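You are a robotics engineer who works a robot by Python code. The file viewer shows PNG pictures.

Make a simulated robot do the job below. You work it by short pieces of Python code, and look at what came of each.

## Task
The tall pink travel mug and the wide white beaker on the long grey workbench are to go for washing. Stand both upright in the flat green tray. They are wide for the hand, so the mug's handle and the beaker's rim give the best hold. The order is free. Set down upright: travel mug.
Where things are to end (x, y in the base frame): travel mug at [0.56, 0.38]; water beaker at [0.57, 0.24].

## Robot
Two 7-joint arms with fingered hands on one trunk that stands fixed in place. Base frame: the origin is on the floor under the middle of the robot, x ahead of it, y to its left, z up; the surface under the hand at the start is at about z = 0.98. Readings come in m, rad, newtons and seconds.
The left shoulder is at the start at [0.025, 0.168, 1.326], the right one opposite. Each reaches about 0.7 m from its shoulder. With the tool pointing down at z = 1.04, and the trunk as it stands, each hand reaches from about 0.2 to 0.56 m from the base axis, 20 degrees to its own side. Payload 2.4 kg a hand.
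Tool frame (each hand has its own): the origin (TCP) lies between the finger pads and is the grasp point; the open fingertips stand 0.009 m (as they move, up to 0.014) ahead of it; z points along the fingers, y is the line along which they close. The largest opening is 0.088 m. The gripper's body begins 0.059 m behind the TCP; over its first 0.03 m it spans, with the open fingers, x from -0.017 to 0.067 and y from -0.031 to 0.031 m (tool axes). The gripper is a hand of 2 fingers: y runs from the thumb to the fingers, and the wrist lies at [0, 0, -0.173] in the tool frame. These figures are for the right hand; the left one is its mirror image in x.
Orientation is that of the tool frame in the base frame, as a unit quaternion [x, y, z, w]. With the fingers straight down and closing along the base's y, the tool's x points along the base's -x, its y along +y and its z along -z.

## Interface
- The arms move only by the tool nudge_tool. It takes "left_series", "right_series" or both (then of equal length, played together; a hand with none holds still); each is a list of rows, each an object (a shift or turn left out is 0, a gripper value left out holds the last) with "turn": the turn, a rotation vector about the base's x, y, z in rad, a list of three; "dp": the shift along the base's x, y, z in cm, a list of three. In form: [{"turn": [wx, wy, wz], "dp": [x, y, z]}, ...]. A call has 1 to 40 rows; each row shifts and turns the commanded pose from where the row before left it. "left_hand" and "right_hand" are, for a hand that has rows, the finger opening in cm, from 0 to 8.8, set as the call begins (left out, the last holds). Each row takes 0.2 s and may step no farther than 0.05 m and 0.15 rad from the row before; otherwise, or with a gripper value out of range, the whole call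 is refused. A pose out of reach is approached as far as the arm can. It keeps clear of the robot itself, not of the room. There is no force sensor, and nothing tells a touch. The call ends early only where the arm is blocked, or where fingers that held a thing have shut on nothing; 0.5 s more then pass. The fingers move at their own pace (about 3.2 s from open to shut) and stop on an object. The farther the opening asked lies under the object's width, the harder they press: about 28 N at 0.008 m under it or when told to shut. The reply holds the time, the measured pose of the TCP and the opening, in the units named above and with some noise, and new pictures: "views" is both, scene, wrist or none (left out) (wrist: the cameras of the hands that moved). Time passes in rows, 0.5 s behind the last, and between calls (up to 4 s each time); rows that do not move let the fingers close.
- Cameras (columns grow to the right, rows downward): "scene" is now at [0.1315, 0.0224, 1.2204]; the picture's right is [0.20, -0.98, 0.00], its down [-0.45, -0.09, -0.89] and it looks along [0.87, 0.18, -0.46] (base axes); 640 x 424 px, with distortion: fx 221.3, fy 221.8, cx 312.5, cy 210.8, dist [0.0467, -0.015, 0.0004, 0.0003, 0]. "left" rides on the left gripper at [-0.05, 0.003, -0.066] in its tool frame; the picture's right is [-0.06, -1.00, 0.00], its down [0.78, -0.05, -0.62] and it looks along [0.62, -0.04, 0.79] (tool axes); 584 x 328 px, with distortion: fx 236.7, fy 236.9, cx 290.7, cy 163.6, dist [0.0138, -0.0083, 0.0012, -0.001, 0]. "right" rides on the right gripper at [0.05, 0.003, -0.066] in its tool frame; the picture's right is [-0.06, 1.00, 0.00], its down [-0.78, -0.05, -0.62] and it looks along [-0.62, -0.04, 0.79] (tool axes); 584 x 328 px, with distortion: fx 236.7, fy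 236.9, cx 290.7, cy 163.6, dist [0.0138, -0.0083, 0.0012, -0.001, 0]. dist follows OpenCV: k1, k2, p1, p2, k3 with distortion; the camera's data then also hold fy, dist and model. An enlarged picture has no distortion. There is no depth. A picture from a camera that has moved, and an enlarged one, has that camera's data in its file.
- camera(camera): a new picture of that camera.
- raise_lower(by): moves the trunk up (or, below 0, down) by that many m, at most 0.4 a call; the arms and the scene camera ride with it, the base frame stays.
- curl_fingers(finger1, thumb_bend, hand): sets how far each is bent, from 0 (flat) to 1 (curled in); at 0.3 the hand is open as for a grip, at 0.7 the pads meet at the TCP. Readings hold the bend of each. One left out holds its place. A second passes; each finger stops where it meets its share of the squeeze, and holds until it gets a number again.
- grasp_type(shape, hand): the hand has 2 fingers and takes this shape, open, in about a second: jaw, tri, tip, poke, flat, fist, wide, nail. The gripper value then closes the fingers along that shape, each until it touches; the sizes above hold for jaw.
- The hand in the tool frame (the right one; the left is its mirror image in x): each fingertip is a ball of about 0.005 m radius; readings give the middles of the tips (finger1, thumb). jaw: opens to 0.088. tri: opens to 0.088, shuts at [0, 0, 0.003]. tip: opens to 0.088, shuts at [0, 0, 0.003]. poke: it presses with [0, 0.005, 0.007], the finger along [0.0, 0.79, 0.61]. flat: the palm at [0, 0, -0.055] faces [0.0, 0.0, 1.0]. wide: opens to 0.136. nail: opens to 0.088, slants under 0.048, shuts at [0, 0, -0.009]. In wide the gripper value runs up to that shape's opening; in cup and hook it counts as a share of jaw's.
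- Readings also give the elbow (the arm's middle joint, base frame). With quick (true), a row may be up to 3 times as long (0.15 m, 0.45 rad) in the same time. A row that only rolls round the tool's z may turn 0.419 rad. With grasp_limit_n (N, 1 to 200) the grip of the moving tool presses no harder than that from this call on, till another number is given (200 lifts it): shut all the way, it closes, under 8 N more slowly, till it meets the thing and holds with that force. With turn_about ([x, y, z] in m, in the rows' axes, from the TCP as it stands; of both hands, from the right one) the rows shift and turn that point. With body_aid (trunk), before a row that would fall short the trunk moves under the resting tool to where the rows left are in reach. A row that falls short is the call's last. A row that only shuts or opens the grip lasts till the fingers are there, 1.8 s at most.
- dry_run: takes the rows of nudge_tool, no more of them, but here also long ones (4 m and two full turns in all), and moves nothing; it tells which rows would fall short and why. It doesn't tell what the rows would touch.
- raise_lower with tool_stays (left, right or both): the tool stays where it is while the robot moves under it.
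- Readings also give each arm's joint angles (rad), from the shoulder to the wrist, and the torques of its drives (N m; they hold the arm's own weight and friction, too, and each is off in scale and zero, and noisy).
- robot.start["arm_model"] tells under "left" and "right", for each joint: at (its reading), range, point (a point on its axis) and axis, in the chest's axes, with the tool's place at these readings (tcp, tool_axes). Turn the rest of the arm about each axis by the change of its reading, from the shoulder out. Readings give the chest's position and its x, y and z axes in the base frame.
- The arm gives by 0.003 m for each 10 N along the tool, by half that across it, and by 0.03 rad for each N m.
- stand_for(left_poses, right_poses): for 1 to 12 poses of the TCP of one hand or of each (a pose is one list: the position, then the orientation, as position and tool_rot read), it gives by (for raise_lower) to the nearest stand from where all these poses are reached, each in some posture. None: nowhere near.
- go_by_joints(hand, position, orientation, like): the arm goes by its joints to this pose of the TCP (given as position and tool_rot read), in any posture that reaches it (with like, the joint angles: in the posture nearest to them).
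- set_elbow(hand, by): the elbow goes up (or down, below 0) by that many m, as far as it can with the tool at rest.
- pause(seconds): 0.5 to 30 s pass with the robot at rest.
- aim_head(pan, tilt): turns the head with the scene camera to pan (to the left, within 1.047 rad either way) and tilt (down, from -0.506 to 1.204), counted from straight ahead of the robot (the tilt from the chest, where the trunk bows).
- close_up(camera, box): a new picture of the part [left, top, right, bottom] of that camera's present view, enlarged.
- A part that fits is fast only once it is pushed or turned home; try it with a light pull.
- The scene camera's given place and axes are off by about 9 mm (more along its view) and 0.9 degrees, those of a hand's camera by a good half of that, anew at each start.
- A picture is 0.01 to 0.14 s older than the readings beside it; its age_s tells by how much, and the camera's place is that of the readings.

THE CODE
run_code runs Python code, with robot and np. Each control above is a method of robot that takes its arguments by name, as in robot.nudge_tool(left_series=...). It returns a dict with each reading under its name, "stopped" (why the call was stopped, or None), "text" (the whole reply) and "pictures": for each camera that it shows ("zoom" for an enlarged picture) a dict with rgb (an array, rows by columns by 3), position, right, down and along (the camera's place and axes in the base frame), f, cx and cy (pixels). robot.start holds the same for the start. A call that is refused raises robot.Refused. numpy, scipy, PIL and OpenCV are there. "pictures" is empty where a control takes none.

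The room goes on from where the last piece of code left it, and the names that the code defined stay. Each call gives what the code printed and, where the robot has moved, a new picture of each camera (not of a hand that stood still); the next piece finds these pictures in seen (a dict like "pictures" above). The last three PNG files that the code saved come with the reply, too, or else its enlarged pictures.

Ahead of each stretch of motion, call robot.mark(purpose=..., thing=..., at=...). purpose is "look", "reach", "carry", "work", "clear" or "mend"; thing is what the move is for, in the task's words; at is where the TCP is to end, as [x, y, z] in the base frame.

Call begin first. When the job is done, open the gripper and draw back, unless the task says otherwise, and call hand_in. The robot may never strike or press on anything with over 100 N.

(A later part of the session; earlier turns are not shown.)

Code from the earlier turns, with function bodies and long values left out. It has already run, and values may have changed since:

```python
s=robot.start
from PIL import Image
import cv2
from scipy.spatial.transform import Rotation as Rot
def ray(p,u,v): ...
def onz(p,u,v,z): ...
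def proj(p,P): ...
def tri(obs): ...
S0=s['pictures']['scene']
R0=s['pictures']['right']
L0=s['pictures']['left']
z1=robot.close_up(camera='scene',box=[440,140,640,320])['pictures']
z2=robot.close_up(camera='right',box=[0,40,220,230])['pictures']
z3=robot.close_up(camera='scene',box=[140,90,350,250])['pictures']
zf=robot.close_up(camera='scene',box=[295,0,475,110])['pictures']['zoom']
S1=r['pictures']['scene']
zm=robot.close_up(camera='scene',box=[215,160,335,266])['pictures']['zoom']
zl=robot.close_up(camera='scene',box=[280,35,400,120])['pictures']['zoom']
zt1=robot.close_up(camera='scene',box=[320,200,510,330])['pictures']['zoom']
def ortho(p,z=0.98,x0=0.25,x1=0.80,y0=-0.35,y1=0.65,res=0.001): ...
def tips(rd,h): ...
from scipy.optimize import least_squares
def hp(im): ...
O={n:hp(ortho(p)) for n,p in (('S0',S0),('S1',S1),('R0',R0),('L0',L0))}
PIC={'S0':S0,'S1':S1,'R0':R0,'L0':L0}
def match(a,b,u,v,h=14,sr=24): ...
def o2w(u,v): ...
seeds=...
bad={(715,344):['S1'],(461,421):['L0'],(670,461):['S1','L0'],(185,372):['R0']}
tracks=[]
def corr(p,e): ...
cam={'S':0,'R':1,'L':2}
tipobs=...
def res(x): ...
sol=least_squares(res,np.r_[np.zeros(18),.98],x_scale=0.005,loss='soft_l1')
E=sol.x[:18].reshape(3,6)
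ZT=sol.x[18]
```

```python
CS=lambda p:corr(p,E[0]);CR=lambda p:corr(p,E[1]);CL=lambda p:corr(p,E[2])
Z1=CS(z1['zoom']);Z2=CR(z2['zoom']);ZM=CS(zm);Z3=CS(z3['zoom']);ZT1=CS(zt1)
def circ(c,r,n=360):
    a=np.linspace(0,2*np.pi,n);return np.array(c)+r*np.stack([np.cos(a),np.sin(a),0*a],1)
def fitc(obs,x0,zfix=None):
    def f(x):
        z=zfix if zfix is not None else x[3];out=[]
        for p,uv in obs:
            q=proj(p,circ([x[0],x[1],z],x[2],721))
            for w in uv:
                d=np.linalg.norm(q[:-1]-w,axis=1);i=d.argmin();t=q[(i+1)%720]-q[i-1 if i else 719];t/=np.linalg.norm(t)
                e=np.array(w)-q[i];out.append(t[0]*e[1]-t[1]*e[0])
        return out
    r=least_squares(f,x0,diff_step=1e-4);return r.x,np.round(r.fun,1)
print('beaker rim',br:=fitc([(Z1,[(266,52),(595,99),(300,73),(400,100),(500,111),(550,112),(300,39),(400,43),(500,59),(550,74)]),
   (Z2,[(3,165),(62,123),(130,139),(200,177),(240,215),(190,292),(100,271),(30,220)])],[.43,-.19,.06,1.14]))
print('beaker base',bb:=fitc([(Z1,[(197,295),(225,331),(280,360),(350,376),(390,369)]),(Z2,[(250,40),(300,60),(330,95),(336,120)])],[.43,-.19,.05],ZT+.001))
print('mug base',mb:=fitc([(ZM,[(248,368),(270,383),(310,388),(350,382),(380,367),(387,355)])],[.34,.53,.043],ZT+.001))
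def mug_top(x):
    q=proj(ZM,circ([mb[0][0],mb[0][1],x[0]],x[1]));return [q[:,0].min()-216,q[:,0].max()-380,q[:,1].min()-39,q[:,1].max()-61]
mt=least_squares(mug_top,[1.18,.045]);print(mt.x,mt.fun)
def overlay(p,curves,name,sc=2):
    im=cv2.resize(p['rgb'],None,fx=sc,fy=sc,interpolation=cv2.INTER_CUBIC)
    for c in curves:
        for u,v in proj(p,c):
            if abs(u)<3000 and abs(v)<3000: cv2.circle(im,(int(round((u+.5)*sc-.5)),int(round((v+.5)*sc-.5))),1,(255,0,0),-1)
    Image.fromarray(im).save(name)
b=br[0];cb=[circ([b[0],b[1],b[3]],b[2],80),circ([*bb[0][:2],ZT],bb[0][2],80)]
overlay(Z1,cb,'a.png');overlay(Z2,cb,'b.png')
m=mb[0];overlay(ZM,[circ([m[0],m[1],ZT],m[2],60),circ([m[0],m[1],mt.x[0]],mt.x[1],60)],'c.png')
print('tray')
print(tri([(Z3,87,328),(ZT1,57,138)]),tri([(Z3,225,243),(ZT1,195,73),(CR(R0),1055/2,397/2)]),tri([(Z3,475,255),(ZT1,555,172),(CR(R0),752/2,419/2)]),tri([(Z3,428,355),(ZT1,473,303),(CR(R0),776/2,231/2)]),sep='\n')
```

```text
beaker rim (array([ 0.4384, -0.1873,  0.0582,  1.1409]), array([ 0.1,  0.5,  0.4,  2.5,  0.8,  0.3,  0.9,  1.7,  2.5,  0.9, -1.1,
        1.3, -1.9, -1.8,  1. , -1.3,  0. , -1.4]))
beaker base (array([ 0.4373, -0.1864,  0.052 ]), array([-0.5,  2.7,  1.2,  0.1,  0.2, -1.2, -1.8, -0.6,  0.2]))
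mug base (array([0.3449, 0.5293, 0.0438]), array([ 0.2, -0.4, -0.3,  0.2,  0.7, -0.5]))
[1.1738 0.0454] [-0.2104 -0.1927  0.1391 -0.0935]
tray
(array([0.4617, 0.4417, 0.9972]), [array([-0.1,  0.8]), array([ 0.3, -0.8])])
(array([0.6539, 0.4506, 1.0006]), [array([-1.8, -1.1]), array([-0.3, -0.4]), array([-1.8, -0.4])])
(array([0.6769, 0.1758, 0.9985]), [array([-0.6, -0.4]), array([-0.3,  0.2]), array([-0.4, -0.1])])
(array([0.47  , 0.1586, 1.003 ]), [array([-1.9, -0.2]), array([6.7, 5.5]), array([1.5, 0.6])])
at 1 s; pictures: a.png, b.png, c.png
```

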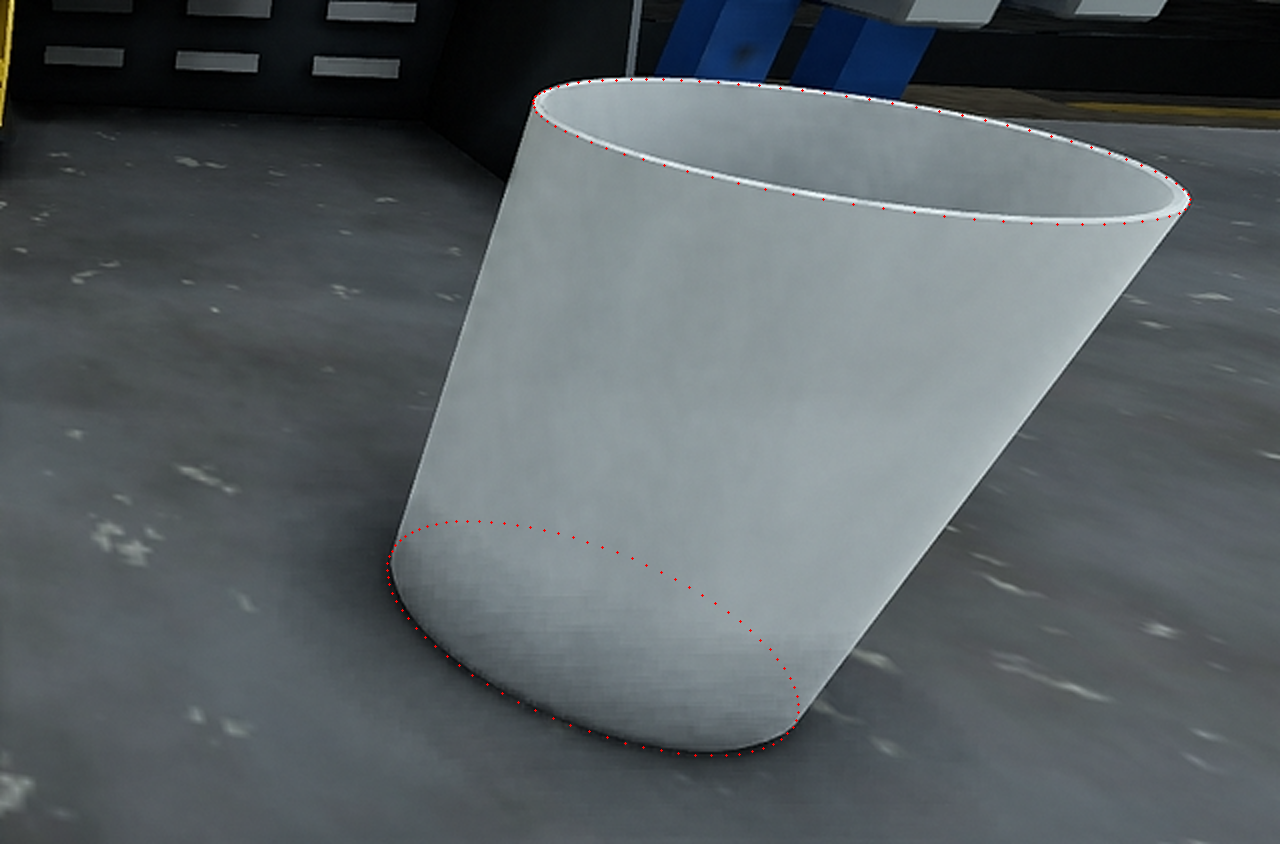

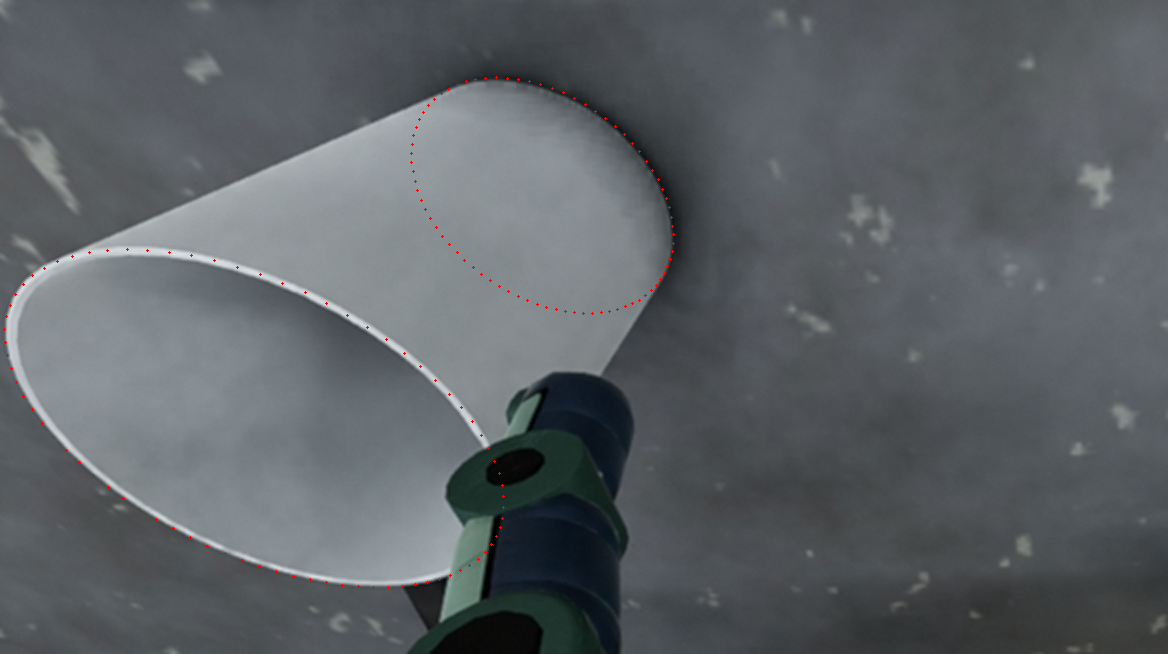

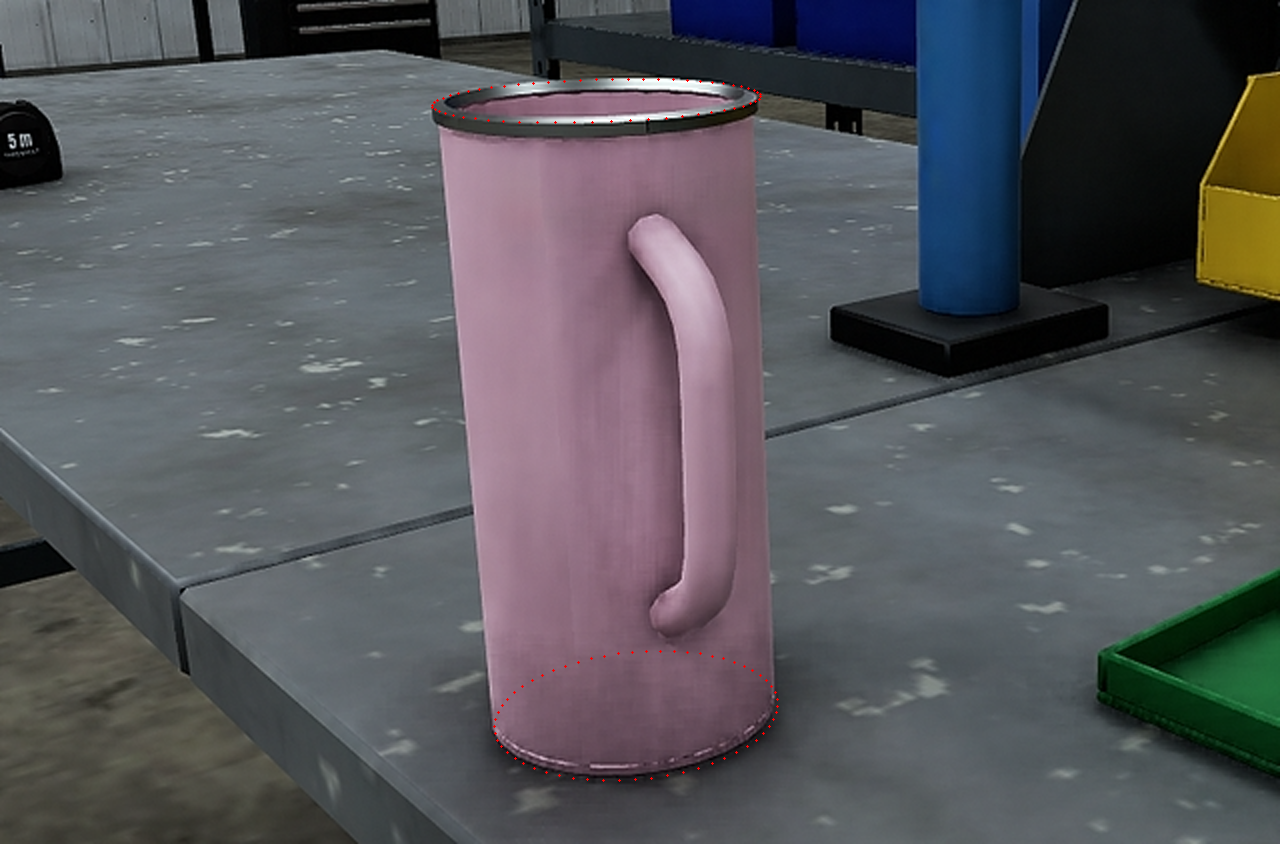

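```python
MC=np.array([.3449,.5293]);MR=.0438
def oncyl(p,u,v,c,r):
    d=ray(p,u,v);o=p['position'];oc=o[:2]-c
    a=d[:2]@d[:2];b=2*oc@d[:2];cc=oc@oc-r*r;t=(-b-np.sqrt(b*b-4*a*cc))/(2*a);P=o+t*d
    return P,np.degrees(np.arctan2(P[1]-c[1],P[0]-c[0]))
for uv in [(324,63),(325,119),(334,307)]: print(oncyl(ZM,*uv,MC,MR))
C0=CS(S0)
for uv in [(22/2,322/2),(108/2,460/2)]: print(oncyl(C0,*uv,MC,MR))
def onplane(p,u,v,c,az):
    d=ray(p,u,v);o=p['position'];n=np.array([-np.sin(az),np.cos(az)]);t=((c-o[:2])@n)/(d[:2]@n);P=o+t*d
    return P,round(np.linalg.norm(P[:2]-c),4)
for az in (-98,-100,-102):
    print(az)
    for uv in [(325,119),(340,138),(352,170),(354,200),(355,240),(355,280),(348,300),(334,307)]: print('  ',onplane(ZM,*uv,MC,np.radians(az)))
Image.fromarray(cv2.resize(S0['rgb'][120:280,0:110],None,fx=6,fy=6,interpolation=cv2.INTER_CUBIC)).save('a.png')
print(tri([(Z3,556,68),(CS(S1),1128/2,351/2),(CR(R0),712/2,645/2)]))
print(tri([(Z3,375,62),(CS(S1),906/2,336/2)]))
print(tri([(Z3,447,235),(ZT1,510,131),(CR(R0),786/2,446/2)]))
print('bins',tri([(C0,668/2,306/2),(CS(S1),1086/2,436/2),(CR(R0),568/2,564/2)]),tri([(C0,493/2,81/2),(CS(S1),893/2,194/2)]),tri([(C0,494/2,130/2),(CS(S1),884/2,240/2)]))
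```

```text
(array([0.3349, 0.4867, 1.1716]), np.float64(-103.21011751455741))
(array([0.3338, 0.4869, 1.1419]), np.float64(-104.71215249899868))
(array([0.3329, 0.4872, 1.033 ]), np.float64(-105.85442548384411))
(array([0.3326, 0.4873, 1.143 ]), np.float64(-106.33412491098673))
(array([0.3325, 0.4873, 1.0349]), np.float64(-106.43196370941371))
-98
   (array([0.3405, 0.4982, 1.1391]), np.float64(0.0314))
   (array([0.3379, 0.4796, 1.1321]), np.float64(0.0502))
   (array([0.3361, 0.4664, 1.1175]), np.float64(0.0635))
   (array([0.336 , 0.4657, 1.1012]), np.float64(0.0643))
   (array([0.3361, 0.4668, 1.0783]), np.float64(0.0631))
   (array([0.3365, 0.4693, 1.0542]), np.float64(0.0606))
   (array([0.338 , 0.48  , 1.0383]), np.float64(0.0498))
   (array([0.3408, 0.5004, 1.0262]), np.float64(0.0292))
-100
   (array([0.339 , 0.4956, 1.1398]), np.float64(0.0343))
   (array([0.3354, 0.4756, 1.1332]), np.float64(0.0545))
   (array([0.3329, 0.4615, 1.1191]), np.float64(0.0688))
   (array([0.3328, 0.4608, 1.103 ]), np.float64(0.0696))
   (array([0.333 , 0.462 , 1.0803]), np.float64(0.0684))
   (array([0.3335, 0.4646, 1.0564]), np.float64(0.0657))
   (array([0.3355, 0.476 , 1.0403]), np.float64(0.0541))
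   (array([0.3394, 0.4979, 1.0275]), np.float64(0.0319))
-102
   (array([0.3371, 0.4924, 1.1405]), np.float64(0.0377))
   (array([0.3325, 0.4708, 1.1345]), np.float64(0.0598))
   (array([0.3293, 0.4558, 1.1209]), np.float64(0.0752))
   (array([0.3291, 0.4549, 1.1051]), np.float64(0.076))
   (array([0.3294, 0.4562, 1.0828]), np.float64(0.0747))
   (array([0.33  , 0.459 , 1.0591]), np.float64(0.0718))
   (array([0.3326, 0.4713, 1.0427]), np.float64(0.0593))
   (array([0.3376, 0.495 , 1.029 ]), np.float64(0.0351))
(array([0.7391, 0.1065, 1.1716]), [array([-0. , -0.1]), array([-0.6, -0.4]), array([-0.7, -0.5])])
(array([0.735 , 0.2909, 1.1732]), [array([-0.6,  2.4]), array([ 0.5, -0.9])])
(array([0.7106, 0.214 , 1.006 ]), [array([ 0.7, -0.6]), array([-2. , -0.2]), array([-0.3, -0.2])])
bins (array([0.5713, 0.0649, 1.142 ]), [array([ 11. , -11.9]), array([47.4, -5. ]), array([ 48.8, -37.5])]) (array([0.8697, 0.3879, 1.3565]), [array([ 0.1, -0.6]), array([-0.2,  0.5])]) (array([0.7981, 0.3611, 1.2905]), [array([ 0. , -0.1]), array([-0.1,  0.1])])
at 1 s; pictures: a.png
```

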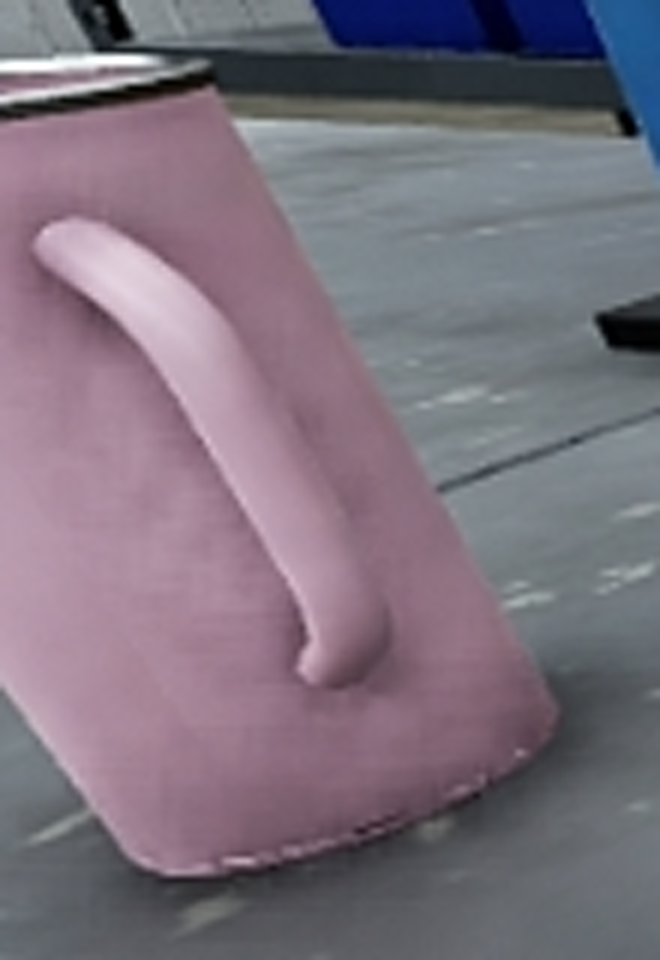

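```python
def Rtool(yaw,lean=0,side=0):
    # yaw about z of the down pose; lean: tool z tips toward the yawed +x; side: toward the yawed +y
    return Rot.from_euler('z',yaw,degrees=True)*Rot.from_euler('y',-lean,degrees=True)*Rot.from_euler('x',side,degrees=True)*Rot.from_quat([0,1,0,0])
def pose(p,R): return [float(v) for v in p]+[float(v) for v in R.as_quat()]
def u2(a): return np.array([np.cos(np.radians(a)),np.sin(np.radians(a))])
BC=np.array([.438,-.187]);BT=np.array([.57,.24]);MT=np.array([.56,.38])
def sf(**k):
    try: return robot.stand_for(**k)['text']
    except Exception as e: return 'ERR '+str(e)
# right hand: rim at azimuth a, tool y along +-radial
for a in (-143,-120,-90):
  for lean in (0,30,50):
    P=pose([*(BT+.056*u2(a)),1.13],Rtool(a+90,lean))
    print(a,lean,sf(right_poses=[P]))
for a in (180,):
    print('left',sf(left_poses=[pose([*(BT+.056*u2(a)),1.13],Rtool(a-90))]),sf(left_poses=[pose([*(BC+.056*u2(140)),1.13],Rtool(50))]))
```

```text
-143 0 by: None
-143 30 by: None
-143 50 by: None
-120 0 by: None
-120 30 by: None
-120 50 by: None
-90 0 by: None
-90 30 by: None
-90 50 by: None
left by: 0.0 by: None
at 1 s; pictures: scene
```

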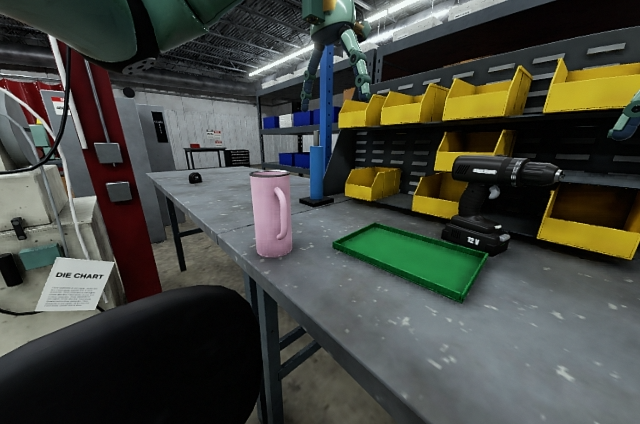

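```python
AM=s['arm_model']
CH_P=np.array(s['chest position']);CH_R=np.array(s['chest axes']).T
def rod(a,t):
    a=a/np.linalg.norm(a);K=np.array([[0,-a[2],a[1]],[a[2],0,-a[0]],[-a[1],a[0],0]]);return np.eye(3)+np.sin(t)*K+(1-np.cos(t))*K@K
def fk(h,q,full=False,dz=0):
    m=AM[h];R=CH_R.copy();t=CH_P+[0,0,dz];pts=[];axs=[]
    for i in range(7):
        a=np.array(m['axis'][i]);p=np.array(m['point'][i]);pts.append(R@p+t);axs.append(R@a)
        Ri=rod(a,q[i]-m['at'][i]);t=t+R@(p-Ri@p);R=R@Ri
    P=R@np.array(m['tcp'])+t;T=R@np.array(m['tool_axes']).T
    return (P,T,np.array(pts),np.array(axs)) if full else (P,T)
for h in('left','right'): print(fk(h,s[h+'_joint angles'],True)[:3])
def ik(h,P,R,q0,dz=0,it=80,mg=0.02):
    lim=np.array(AM[h]['range']);q=np.array(q0,float);Rm=R.as_matrix()
    for k in range(it):
        p,T,pts,ax=fk(h,q,True,dz)
        e=np.r_[P-p,0.2*Rot.from_matrix(Rm@T.T).as_rotvec()]
        if np.linalg.norm(e)<2e-4: break
        J=np.vstack([np.cross(ax,p-pts).T,0.2*ax.T])
        for _ in range(2):
            dq=J.T@np.linalg.solve(J@J.T+2e-4*np.eye(6),e)
            blk=((q<=lim[:,0]+mg+1e-6)&(dq<0))|((q>=lim[:,1]-mg-1e-6)&(dq>0))
            if not blk.any(): break
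            J[:,blk]=0
        dq*=min(1,0.4/max(1e-9,np.abs(dq).max()))
        q=np.clip(q+dq,lim[:,0]+mg,lim[:,1]-mg)
    return q,np.linalg.norm(e)
rng=np.random.default_rng(0)
def ikm(h,P,R,n=6,dz=0):
    lim=np.array(AM[h]['range']);best=None
    for k in range(n):
        q,e=ik(h,np.array(P),R,AM[h]['at'] if k==0 else rng.uniform(lim[:,0],lim[:,1]),dz,it=50)
        if best is None or e<best[1]: best=(q,e)
        if e<5e-4: break
    return best
print('left at beaker')
for a in (90,115,140,180,230):
  for lean in (-40,-20,0,20,40):
    P=[*(BC+.056*u2(a)),1.13];R=Rtool(a+90,lean)
    q,e=ikm('left',P,R);print(a,lean,round(e,3),q.round(2),sf(left_poses=[pose(P,R)]))
```

```text
(array([0.2954, 0.2928, 1.2786]), array([[-1.    ,  0.0011,  0.0019],
       [ 0.0011,  1.    , -0.0003],
       [-0.0019, -0.0003, -1.    ]]), array([[0.024 , 0.1038, 1.3263],
       [0.024 , 0.1679, 1.3263],
       [0.0429, 0.2468, 1.3279],
       [0.1107, 0.4249, 1.3442],
       [0.1806, 0.3973, 1.3827],
       [0.2951, 0.2927, 1.4517],
       [0.2953, 0.2928, 1.3967]]))
(array([0.3524, 0.0222, 1.2387]), array([[-1.    , -0.0032,  0.0021],
       [-0.0033,  1.    ,  0.0004],
       [-0.0021,  0.0005, -1.    ]]), array([[ 0.024 , -0.1036,  1.3263],
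       [ 0.024 , -0.1677,  1.3263],
       [ 0.103 , -0.1845,  1.3178],
       [ 0.2935, -0.1996,  1.3093],
       [ 0.3308, -0.1307,  1.3409],
       [ 0.3521,  0.0221,  1.4117],
       [ 0.3521,  0.0221,  1.3567]]))
left at beaker
90 -40 0.0 [ 1.64 -0.13 -1.87  1.42 -2.19  1.32 -2.98] by: 0.1
90 -20 0.0 [ 1.11 -0.25 -1.    1.16 -2.64  1.77  2.61] by: 0.1
90 0 0.108 [ 1.82  0.   -1.94  1.29 -1.52  1.16 -2.98] by: None
90 20 0.144 [ 2.26 -0.38 -2.55  1.36 -2.84 -0.77 -1.06] by: None
90 40 0.069 [ 1.66 -0.38 -2.55  0.39 -0.17  1.68  2.19] by: None
115 -40 0.0 [ 1.63 -0.33 -1.88  1.21 -2.05  1.58 -2.67] by: 0.1
115 -20 0.0 [ 1.54 -0.25 -1.64  1.1  -1.93  1.58 -2.91] by: 0.1
115 0 0.034 [ 1.48 -0.14 -1.48  1.03 -1.76  1.57 -2.98] by: None
115 20 0.003 [ 1.5  -0.38 -1.51  0.37 -1.36  1.65  2.77] by: None
115 40 0.051 [ 1.27 -0.3  -0.7   0.48 -1.96  1.92  2.79] by: None
140 -40 0.033 [ 1.47 -0.38 -1.67  1.02 -2.16  1.88 -2.41] by: None
140 -20 0.004 [ 1.49 -0.38 -1.57  0.92 -1.96  1.73 -2.55] by: None
140 0 0.0 [ 1.49 -0.26 -1.5   0.93 -1.71  1.59 -2.65] by: None
140 20 0.0 [ 1.42 -0.17 -1.39  0.89 -1.51  1.51 -2.8 ] by: None
140 40 0.0 [ 1.74 -0.25 -2.4   0.75 -0.02  1.22  2.91] by: None
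180 -40 0.102 [ 1.54 -0.38 -1.66  0.84  1.41 -1.85  1.4 ] by: None
180 -20 0.057 [ 1.59 -0.38 -1.71  0.83  1.56 -1.69  1.33] by: None
180 0 0.005 [ 1.52 -0.38 -1.57  0.82 -1.63  1.53 -1.94] by: None
180 20 0.0 [ 1.41 -0.14 -1.44  1.16 -1.69  1.3  -1.87] by: 0.1
180 40 0.0 [ 1.3   0.06 -1.41  1.37 -1.66  0.98 -1.92] by: 0.1
230 -40 0.129 [ 1.56 -0.38 -1.62  0.63  1.81 -1.73  2.06] by: None
230 -20 0.091 [ 1.42 -0.38 -1.3   0.75 -1.81  1.7  -1.08] by: None
230 0 0.05 [ 1.6  -0.38 -1.71  0.76  1.66 -1.36  2.11] by: None
230 20 0.0 [ 1.49 -0.38 -1.57  0.92 -1.88  1.26 -0.93] by: None
230 40 0.0 [ 1.42 -0.19 -1.62  1.33 -2.3   1.08 -0.57] by: -0.2
at 1 s; pictures: scene
```

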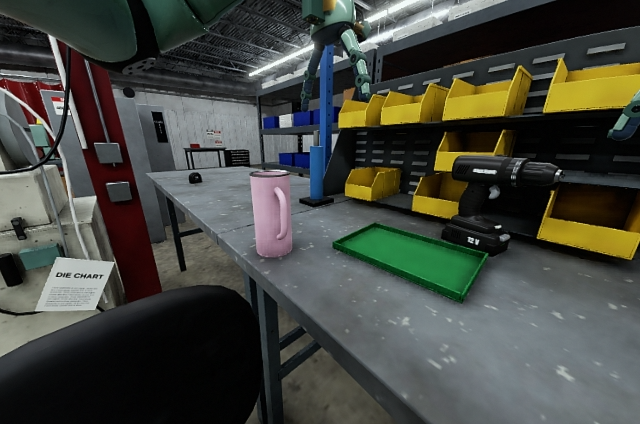

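```python
from scipy.spatial.transform import Slerp
def rows_from(p0,R0,poses):
    out=[];p=np.array(p0);R=R0
    for P,Q in poses:
        out.append({'dp':[float(v) for v in (np.array(P)-p)*100],'turn':[float(v) for v in (Q*R.inv()).as_rotvec()]});p=np.array(P);R=Q
    return out
CMD={h:(np.array(s[h+'_position']),Rot.from_quat(s[h+'_tool_rot'])) for h in('left','right')}
print('floor',tri([(Z3,226,256),(ZT1,196,89)]),onplane(ZM,354,220,MC,np.radians(-103.5)))
for uv in [(325,119),(333,127),(340,138),(347,152),(352,170),(354,200),(355,240),(355,280),(348,300),(334,307)]: print('  ',onplane(ZM,*uv,MC,np.radians(-103.5)))
AZ=-103.5
for lean in (25,35,45):
    Rg=Rtool(AZ+180,lean);G=np.r_[MC+.051*u2(AZ),1.13];zt_=Rg.apply([0,0,1])
    Rp=Rtool(20,lean);Pp=np.r_[MT+.051*u2(-160),1.134]
    ps=[(G-.07*zt_,Rg),(G,Rg),(G+[0,0,.05],Rg),(Pp+[0,0,.05],Rp),(Pp,Rp),(Pp-.08*Rp.apply([0,0,1]),Rp)]
    print(lean,robot.dry_run(left_series=rows_from(*CMD['left'],ps))['text'])
for a,lean,a2 in ((140,0,185),(160,10,195),(180,20,205),(180,30,215),(200,30,230),(115,-20,160)):
  for flip in (90,-90):
    sg=1 if flip==90 else -1
    Rg=Rtool(a+flip,lean*sg);G=np.r_[BC+.056*u2(a),1.125]
    Rp=Rtool(a2+flip,lean*sg);Pp=np.r_[BT+.056*u2(a2),1.129]
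    ps=[(np.array([.45,.33,1.22]),Rtool(20,30)),(G-.06*Rg.apply([0,0,1]),Rg),(G,Rg),(G+[0,0,.05],Rg),(Pp+[0,0,.05],Rp),(Pp,Rp)]
    rp=[(np.array([.25,-.36,1.27]),Rtool(-30))]*len(ps)
    try: print(a,lean,flip,robot.dry_run(left_series=rows_from(*CMD['left'],ps),right_series=rows_from(*CMD['right'],rp))['text'])
    except Exception as e: print(e)
```

```text
floor (array([0.6323, 0.4338, 0.9944]), [array([ 0. , -0.3]), array([-0.2,  0.4])]) (array([0.3262, 0.4512, 1.0958]), np.float64(0.0803))
   (array([0.3354, 0.4896, 1.1412]), np.float64(0.0408))
   (array([0.3323, 0.4769, 1.1394]), np.float64(0.0539))
   (array([0.3299, 0.4666, 1.1357]), np.float64(0.0645))
   (array([0.3275, 0.4569, 1.1305]), np.float64(0.0745))
   (array([0.326 , 0.4507, 1.1225]), np.float64(0.0809))
   (array([0.3258, 0.4498, 1.107 ]), np.float64(0.0818))
   (array([0.3261, 0.4512, 1.0849]), np.float64(0.0804))
   (array([0.3269, 0.4541, 1.0615]), np.float64(0.0773))
   (array([0.33  , 0.4671, 1.0449]), np.float64(0.064))
   (array([0.336 , 0.4923, 1.0304]), np.float64(0.038))
25 every row is in reach
left fingertips at the last pose, as now bent (base frame): [[0.463, 0.396, 1.203], [0.497, 0.303, 1.203]]
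35 every row is in reach
left fingertips at the last pose, as now bent (base frame): [[0.452, 0.392, 1.196], [0.486, 0.299, 1.196]]
45 every row is in reach
left fingertips at the last pose, as now bent (base frame): [[0.442, 0.388, 1.188], [0.476, 0.295, 1.188]]
140 0 90 every row is in reach
left fingertips at the last pose, as now bent (base frame): [[0.561, 0.238, 1.125], [0.463, 0.229, 1.125]]
right fingertips at the last pose, as now bent (base frame): [[0.272, -0.32, 1.265], [0.223, -0.405, 1.265]]
140 0 -90 every row is in reach
left fingertips at the last pose, as now bent (base frame): [[0.464, 0.229, 1.125], [0.562, 0.238, 1.125]]
right fingertips at the last pose, as now bent (base frame): [[0.272, -0.32, 1.265], [0.223, -0.405, 1.265]]
160 10 90 every row is in reach
left fingertips at the last pose, as now bent (base frame): [[0.562, 0.236, 1.125], [0.466, 0.21, 1.125]]
right fingertips at the last pose, as now bent (base frame): [[0.272, -0.32, 1.265], [0.223, -0.405, 1.265]]
160 10 -90 every row is in reach
left fingertips at the last pose, as now bent (base frame): [[0.467, 0.211, 1.125], [0.563, 0.236, 1.125]]
right fingertips at the last pose, as now bent (base frame): [[0.272, -0.32, 1.265], [0.223, -0.405, 1.265]]
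180 20 90 every row is in reach
left fingertips at the last pose, as now bent (base frame): [[0.562, 0.234, 1.125], [0.473, 0.193, 1.125]]
right fingertips at the last pose, as now bent (base frame): [[0.272, -0.32, 1.265], [0.223, -0.405, 1.265]]
180 20 -90 every row is in reach
left fingertips at the last pose, as now bent (base frame): [[0.473, 0.193, 1.125], [0.563, 0.235, 1.125]]
right fingertips at the last pose, as now bent (base frame): [[0.272, -0.32, 1.265], [0.223, -0.405, 1.265]]
180 30 90 every row is in reach
left fingertips at the last pose, as now bent (base frame): [[0.563, 0.233, 1.126], [0.482, 0.176, 1.125]]
right fingertips at the last pose, as now bent (base frame): [[0.272, -0.32, 1.265], [0.223, -0.405, 1.265]]
180 30 -90 every row is in reach
left fingertips at the last pose, as now bent (base frame): [[0.483, 0.177, 1.126], [0.564, 0.234, 1.125]]
right fingertips at the last pose, as now bent (base frame): [[0.272, -0.32, 1.265], [0.223, -0.405, 1.265]]
200 30 90 every row is in reach
left fingertips at the last pose, as now bent (base frame): [[0.565, 0.232, 1.126], [0.501, 0.156, 1.125]]
right fingertips at the last pose, as now bent (base frame): [[0.272, -0.32, 1.265], [0.223, -0.405, 1.265]]
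200 30 -90 every row is in reach
left fingertips at the last pose, as now bent (base frame): [[0.502, 0.157, 1.126], [0.566, 0.233, 1.125]]
right fingertips at the last pose, as now bent (base frame): [[0.272, -0.32, 1.265], [0.223, -0.405, 1.265]]
115 -20 90 every row is in reach
left fingertips at the last pose, as now bent (base frame): [[0.562, 0.242, 1.125], [0.469, 0.276, 1.125]]
right fingertips at the last pose, as now bent (base frame): [[0.272, -0.32, 1.265], [0.223, -0.405, 1.265]]
115 -20 -90 every row is in reach
left fingertips at the last pose, as now bent (base frame): [[0.47, 0.275, 1.125], [0.563, 0.241, 1.125]]
right fingertips at the last pose, as now bent (base frame): [[0.272, -0.32, 1.265], [0.223, -0.405, 1.265]]
at 1 s; pictures: scene
```

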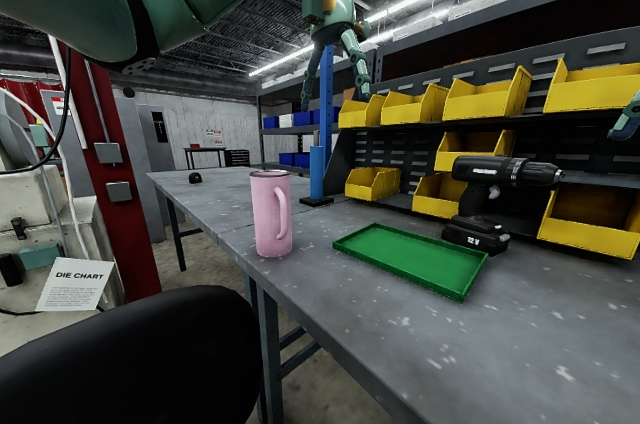

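```python
from scipy.interpolate import CubicSpline
def prof(n,ramp=0.3):
    t=(np.arange(n)+.5)/n;v=np.minimum(1,np.minimum(t,1-t)/ramp);v=np.sin(v*np.pi/2);return np.cumsum(v)/v.sum()
def bez(ctrl,ss):
    c=np.array(ctrl,float);t=np.linspace(0,1,400)[:,None,None];b=np.repeat(c[None],400,0)
    while b.shape[1]>1: b=b[:,:-1]*(1-t)+b[:,1:]*t
    b=b[:,0];L=np.r_[0,np.cumsum(np.linalg.norm(np.diff(b,axis=0),axis=1))]
    return np.stack([np.interp(ss*L[-1],L,b[:,k]) for k in range(3)],1)
def plan(h,P,R,n,via=(),rs=(0,1),frm=None):
    p0,R0_=frm or CMD[h];ss=np.clip(prof(n),0,1)
    Ps=bez([p0,*via,P],ss);sl=Slerp([0,1],Rot.concatenate([R0_,R]))
    return [(Ps[i],sl(float(np.clip((ss[i]-rs[0])/(rs[1]-rs[0]),0,1)))) for i in range(n)]
def go(left=None,right=None,dry=False,**k):
    a={}
    for h,ps in(('left',left),('right',right)):
        if ps: a[h+'_series']=rows_from(*CMD[h],ps)
    if dry:
        for n,v in a.items(): print(n,'max step',max(np.linalg.norm(r['dp']) for r in v),max(np.linalg.norm(r['turn']) for r in v))
        return print(robot.dry_run(**a)['text'])
    r=robot.nudge_tool(**a,**k)
    for h,ps in(('left',left),('right',right)):
        if ps:
            CMD[h]=ps[-1]
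            print(h,'pos',r[h+'_position'],'err',np.array(r[h+'_position'])-ps[-1][0],'rot err',(Rot.from_quat(r[h+'_tool_rot'])*ps[-1][1].inv()).as_rotvec())
            print(' w',r[h+'_gripper_width'],'tips',r[h+'_fingertips'],'q',r[h+'_joint angles'],'tq',r[h+'_joint torques'],'elbow',r[h+'_elbow'])
    print('stopped',r['stopped'],'t',r['time'],'chest',r['chest position'])
    return r
LEAN=35
Rg=Rtool(AZ+180,LEAN);G=np.r_[MC+.051*u2(AZ),1.13];zg=Rg.apply([0,0,1])
pre=G-.055*zg
ps=plan('left',pre,Rg,14,via=[pre-.05*zg])
go(left=ps,dry=True)
robot.mark(purpose='reach',thing='travel mug',at=[float(v) for v in G])
r1=go(left=ps,left_hand=3.4,views='both')
```

```text
left_series max step 1.755866016372391 0.1320820919986913
every row is in reach
left fingertips at the last pose, as now bent (base frame): [[0.277, 0.461, 1.172], [0.373, 0.437, 1.172]]
left pos [0.3234, 0.4484, 1.1745] err [-0.0022 -0.0006 -0.0006] rot err [0.0042 0.0029 0.0034]
 w 0.0333 tips [[-0.0002, 0.0229, 0.0044], [-0.0001, -0.0226, 0.0029]] q [1.339, 1.529, -1.381, 1.995, -2.203, 1.667, 0.22] tq [3.36, 2.2, 3.52, 0.17, -0.14, 0.06, 0.05] elbow [0.0627, 0.436, 1.3228]
stopped None t 5.2 chest [0.0078, 0.0023, 1.3353]
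at 5 s; pictures: scene, left
```

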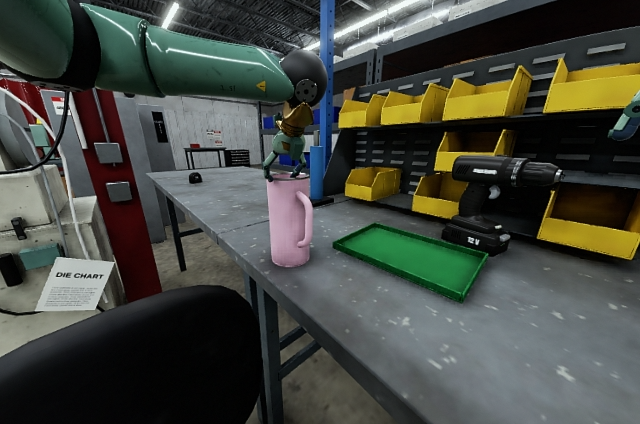

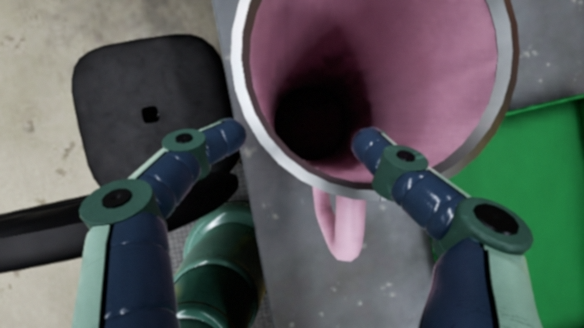

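```python
print({a:(b if a!='rgb' else b.shape) for a,b in seen['scene'].items()})
zm2=robot.close_up(camera='scene',box=[195,140,395,275])['pictures']['zoom']
zm3=robot.close_up(camera='scene',box=[237,140,343,210])['pictures']['zoom']
rr=robot.camera(camera='left');L1=rr['pictures']['left'];print(rr['text'])
Image.fromarray(cv2.resize(zm2['rgb'],None,fx=2,fy=2,interpolation=cv2.INTER_CUBIC)).save('a.png')
Image.fromarray(cv2.resize(zm3['rgb'],None,fx=2,fy=2,interpolation=cv2.INTER_CUBIC)).save('b.png')
Image.fromarray(cv2.resize(np.vstack([L1['rgb'],r1['pictures']['left']['rgb']]),None,fx=2,fy=2,interpolation=cv2.INTER_CUBIC)).save('c.png')
```

```text
{'position': array([0.1005, 0.0813, 1.239 ]), 'right': array([ 0.7506, -0.6608, -0.0011]), 'down': array([-0.1988, -0.2243, -0.954 ]), 'along': array([ 0.6301,  0.7163, -0.2998]), 'f': 221.3, 'cx': 312.5, 'cy': 210.8, 'fy': 221.8, 'dist': array([ 0.0467, -0.015 ,  0.0004,  0.0003,  0.    ]), 'model': 'radial', 'age_s': 0.091, 'rgb': (424, 640, 3)}
taken
at 5 s; pictures: a.png, b.png, c.png
```

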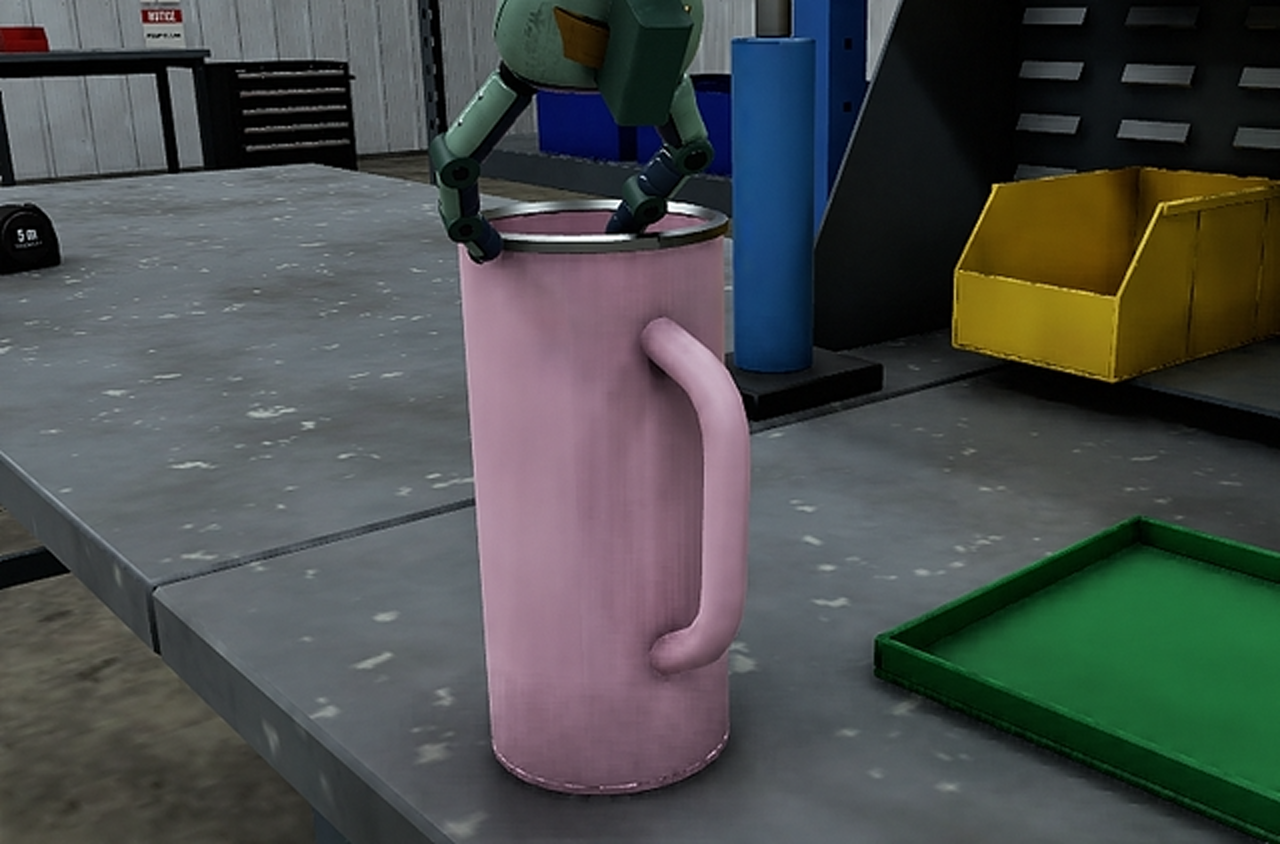

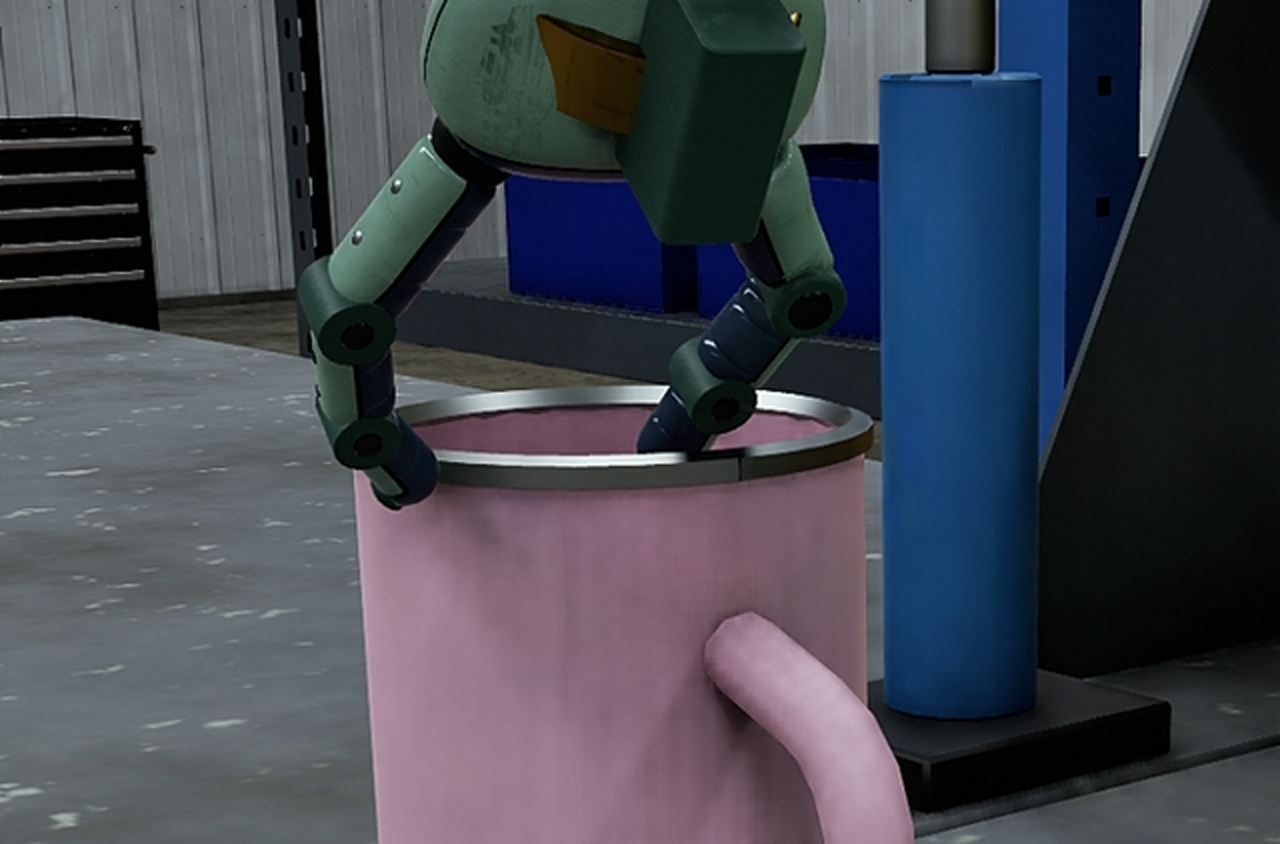

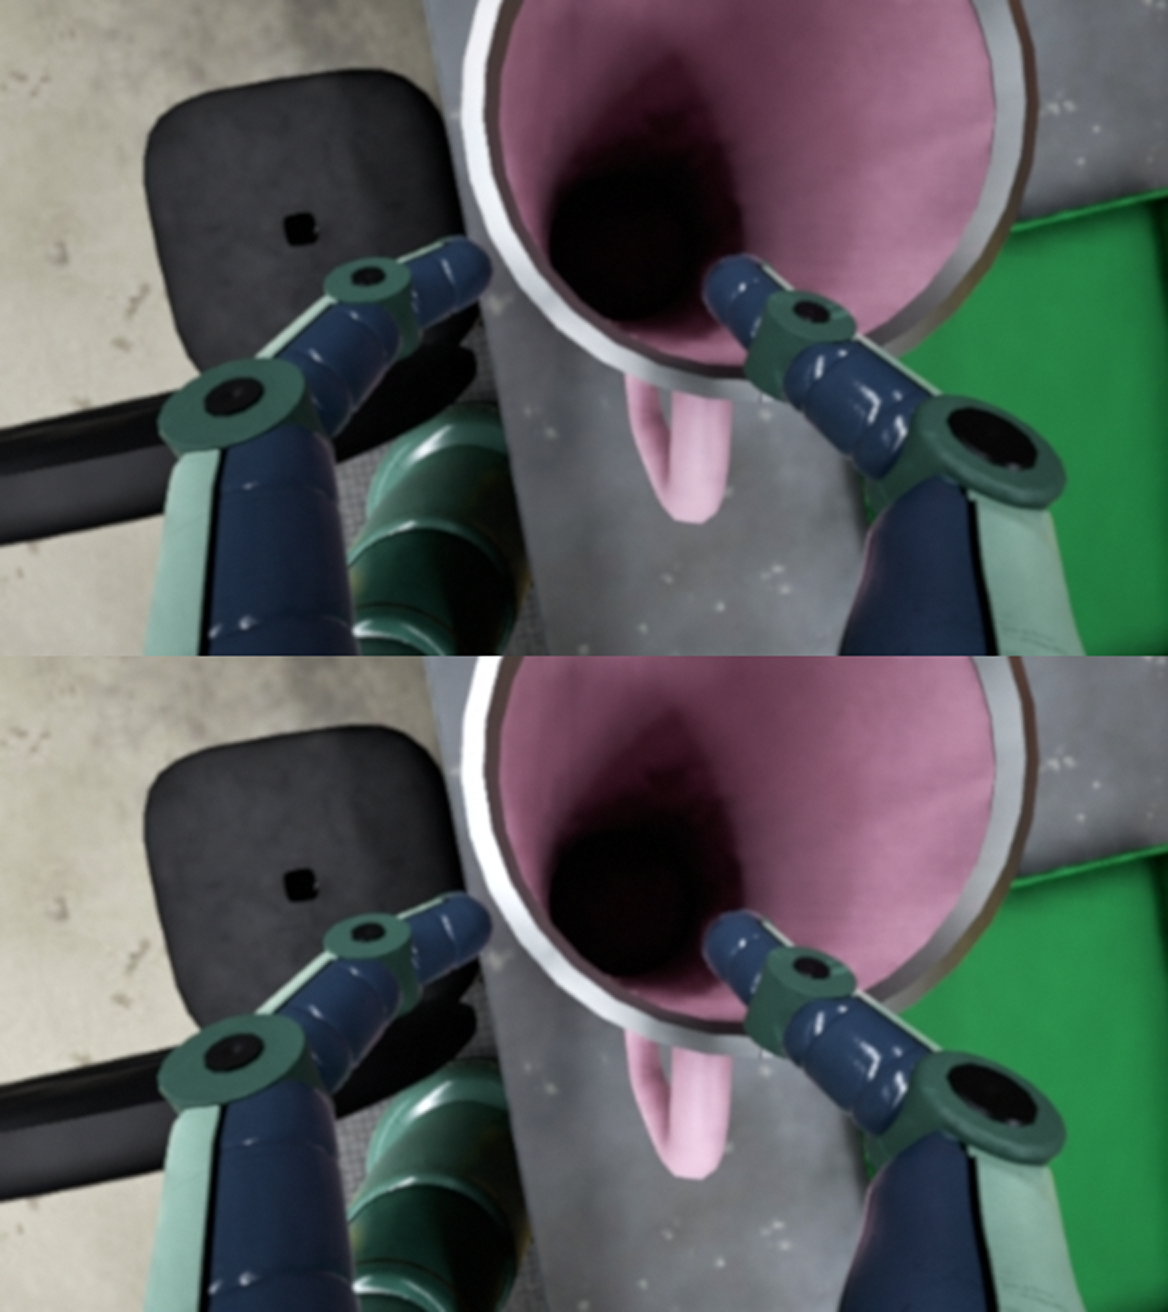

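```python
ZM2=CS(zm2);ZM3=CS(zm3);CL1=CL(L1)
h2=lambda L:[((u+.5)/2-.5,(v+.5)/2-.5) for u,v in L]
mb2=fitc([(ZM2,h2([(493,750),(520,778),(560,791),(600,794),(660,786),(710,764),(729,735)]))],[.34,.47,.043],ZT+.001);print(mb2)
rim2=fitc([(ZM3,h2([(874,422),(620,385),(500,391),(780,392),(740,457),(600,467),(480,465),(830,444)])),(CL1,h2([(463,110),(478,220),(540,318),(620,372),(700,397),(930,325),(1000,230),(1027,110),(1010,20),(475,20)]))],[.34,.47,.045,1.174]);print(rim2)
MC2=mb2[0][:2]
print(oncyl(ZM3,*h2([(741,470)])[0],MC2,.0454))
def tool_pt(p,rd,h,u,v,x=0):
    R=Rot.from_quat(rd[h+'_tool_rot']);o=R.inv().apply(p['position']-np.array(rd[h+'_position']));d=R.inv().apply(ray(p,u,v));return o+d*(x-o[0])/d[0]
for nm,uv,x in [('pip',(234,397),-.008),('dip',(368,276),-.007),('tip',(460,268),0),('pipT',(993,438),-.008),('dipT',(813,312),-.007),('tipT',(737,288),0)]:
    print(nm,tool_pt(CL1,r1,'left',*h2([uv])[0],x))
for nm,uv,x in [('pip',(182,411),-.008),('dip',(231,282),-.007),('tip',(286,257),0),('pipT',(1012,446),-.008),('dipT',(961,321),-.007),('tipT',(897,296),0)]:
    print('open',nm,tool_pt(CL(L0),s,'left',*h2([uv])[0],x))
print(proj(ZM3,tips(r1,'left'))*2,tips(r1,'left'))
for az in(-100,-102,-104):
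  print(az)
  for uv in h2([(660,338),(685,356),(710,382),(723,415),(726,480),(725,560),(720,615),(700,645),(668,654)]): print('  ',onplane(ZM2,*uv,MC2,np.radians(az)))
print(onz(CL1,*h2([(702,410)])[0],1.14),onz(CL1,*h2([(697,490)])[0],1.125),onz(CL1,*h2([(645,390)])[0],1.035))
```

```text
(array([0.3518, 0.4703, 0.044 ]), array([ 0. ,  0. , -0. , -0.2, -0.1,  0.5, -0.2]))
(array([0.3503, 0.4694, 0.0447, 1.1734]), array([ 4.3,  2.4,  2.1,  2. , -0.2,  0.5,  0.4,  1. , -1. ,  1.4,  1.1,
       -1.1, -1.4, -1.6, -0.7, -0.1, -1.9, -0. ]))
(array([0.3461, 0.4252, 1.1712]), np.float64(-97.22728870646566))
pip [-0.008   0.0336 -0.034 ]
dip [-0.007   0.03   -0.0126]
tip [0.     0.0224 0.0015]
pipT [-0.008  -0.0344 -0.034 ]
dipT [-0.007  -0.0254 -0.0144]
tipT [ 0.     -0.0215  0.0009]
open pip [-0.008   0.0366 -0.0349]
open dip [-0.007   0.0447 -0.0141]
open tip [0.     0.0489 0.0033]
open pipT [-0.008  -0.0378 -0.034 ]
open dipT [-0.007  -0.047  -0.0128]
open tipT [ 0.     -0.0504  0.0034]
[[395.3048 478.0118]
 [666.5309 450.3798]] [[0.3017 0.4563 1.1711]
 [0.3458 0.4449 1.1721]]
-100
   (array([0.3434, 0.4228, 1.1425]), np.float64(0.0483))
   (array([0.3406, 0.4066, 1.1402]), np.float64(0.0647))
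   (array([0.3379, 0.3914, 1.1356]), np.float64(0.0801))
   (array([0.3366, 0.384 , 1.1275]), np.float64(0.0876))
   (array([0.3364, 0.3827, 1.108 ]), np.float64(0.0889))
   (array([0.3366, 0.3839, 1.0823]), np.float64(0.0878))
   (array([0.3372, 0.3873, 1.063 ]), np.float64(0.0842))
   (array([0.3395, 0.4005, 1.0475]), np.float64(0.0709))
   (array([0.3434, 0.4228, 1.0348]), np.float64(0.0482))
-102
   (array([0.341 , 0.4195, 1.1435]), np.float64(0.0519))
   (array([0.3374, 0.4025, 1.1415]), np.float64(0.0693))
   (array([0.334 , 0.3866, 1.1373]), np.float64(0.0856))
   (array([0.3324, 0.3788, 1.1294]), np.float64(0.0935))
   (array([0.3321, 0.3775, 1.1103]), np.float64(0.0949))
   (array([0.3323, 0.3787, 1.085 ]), np.float64(0.0937))
   (array([0.3331, 0.3823, 1.0659]), np.float64(0.0899))
   (array([0.336 , 0.396 , 1.0502]), np.float64(0.0759))
   (array([0.341 , 0.4196, 1.0368]), np.float64(0.0518))
-104
   (array([0.3382, 0.4157, 1.1445]), np.float64(0.0562))
   (array([0.3337, 0.3977, 1.143 ]), np.float64(0.0748))
   (array([0.3296, 0.381 , 1.1392]), np.float64(0.092))
   (array([0.3275, 0.3729, 1.1316]), np.float64(0.1004))
   (array([0.3272, 0.3715, 1.1129]), np.float64(0.1018))
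   (array([0.3275, 0.3727, 1.0882]), np.float64(0.1005))
   (array([0.3284, 0.3765, 1.0693]), np.float64(0.0966))
   (array([0.332 , 0.3909, 1.0533]), np.float64(0.0818))
   (array([0.3382, 0.4158, 1.0391]), np.float64(0.0561))
[0.3441 0.4159 1.14  ] [0.343  0.3904 1.125 ] [0.3451 0.3996 1.035 ]
at 5 s; pictures: none, as the robot has not moved
```

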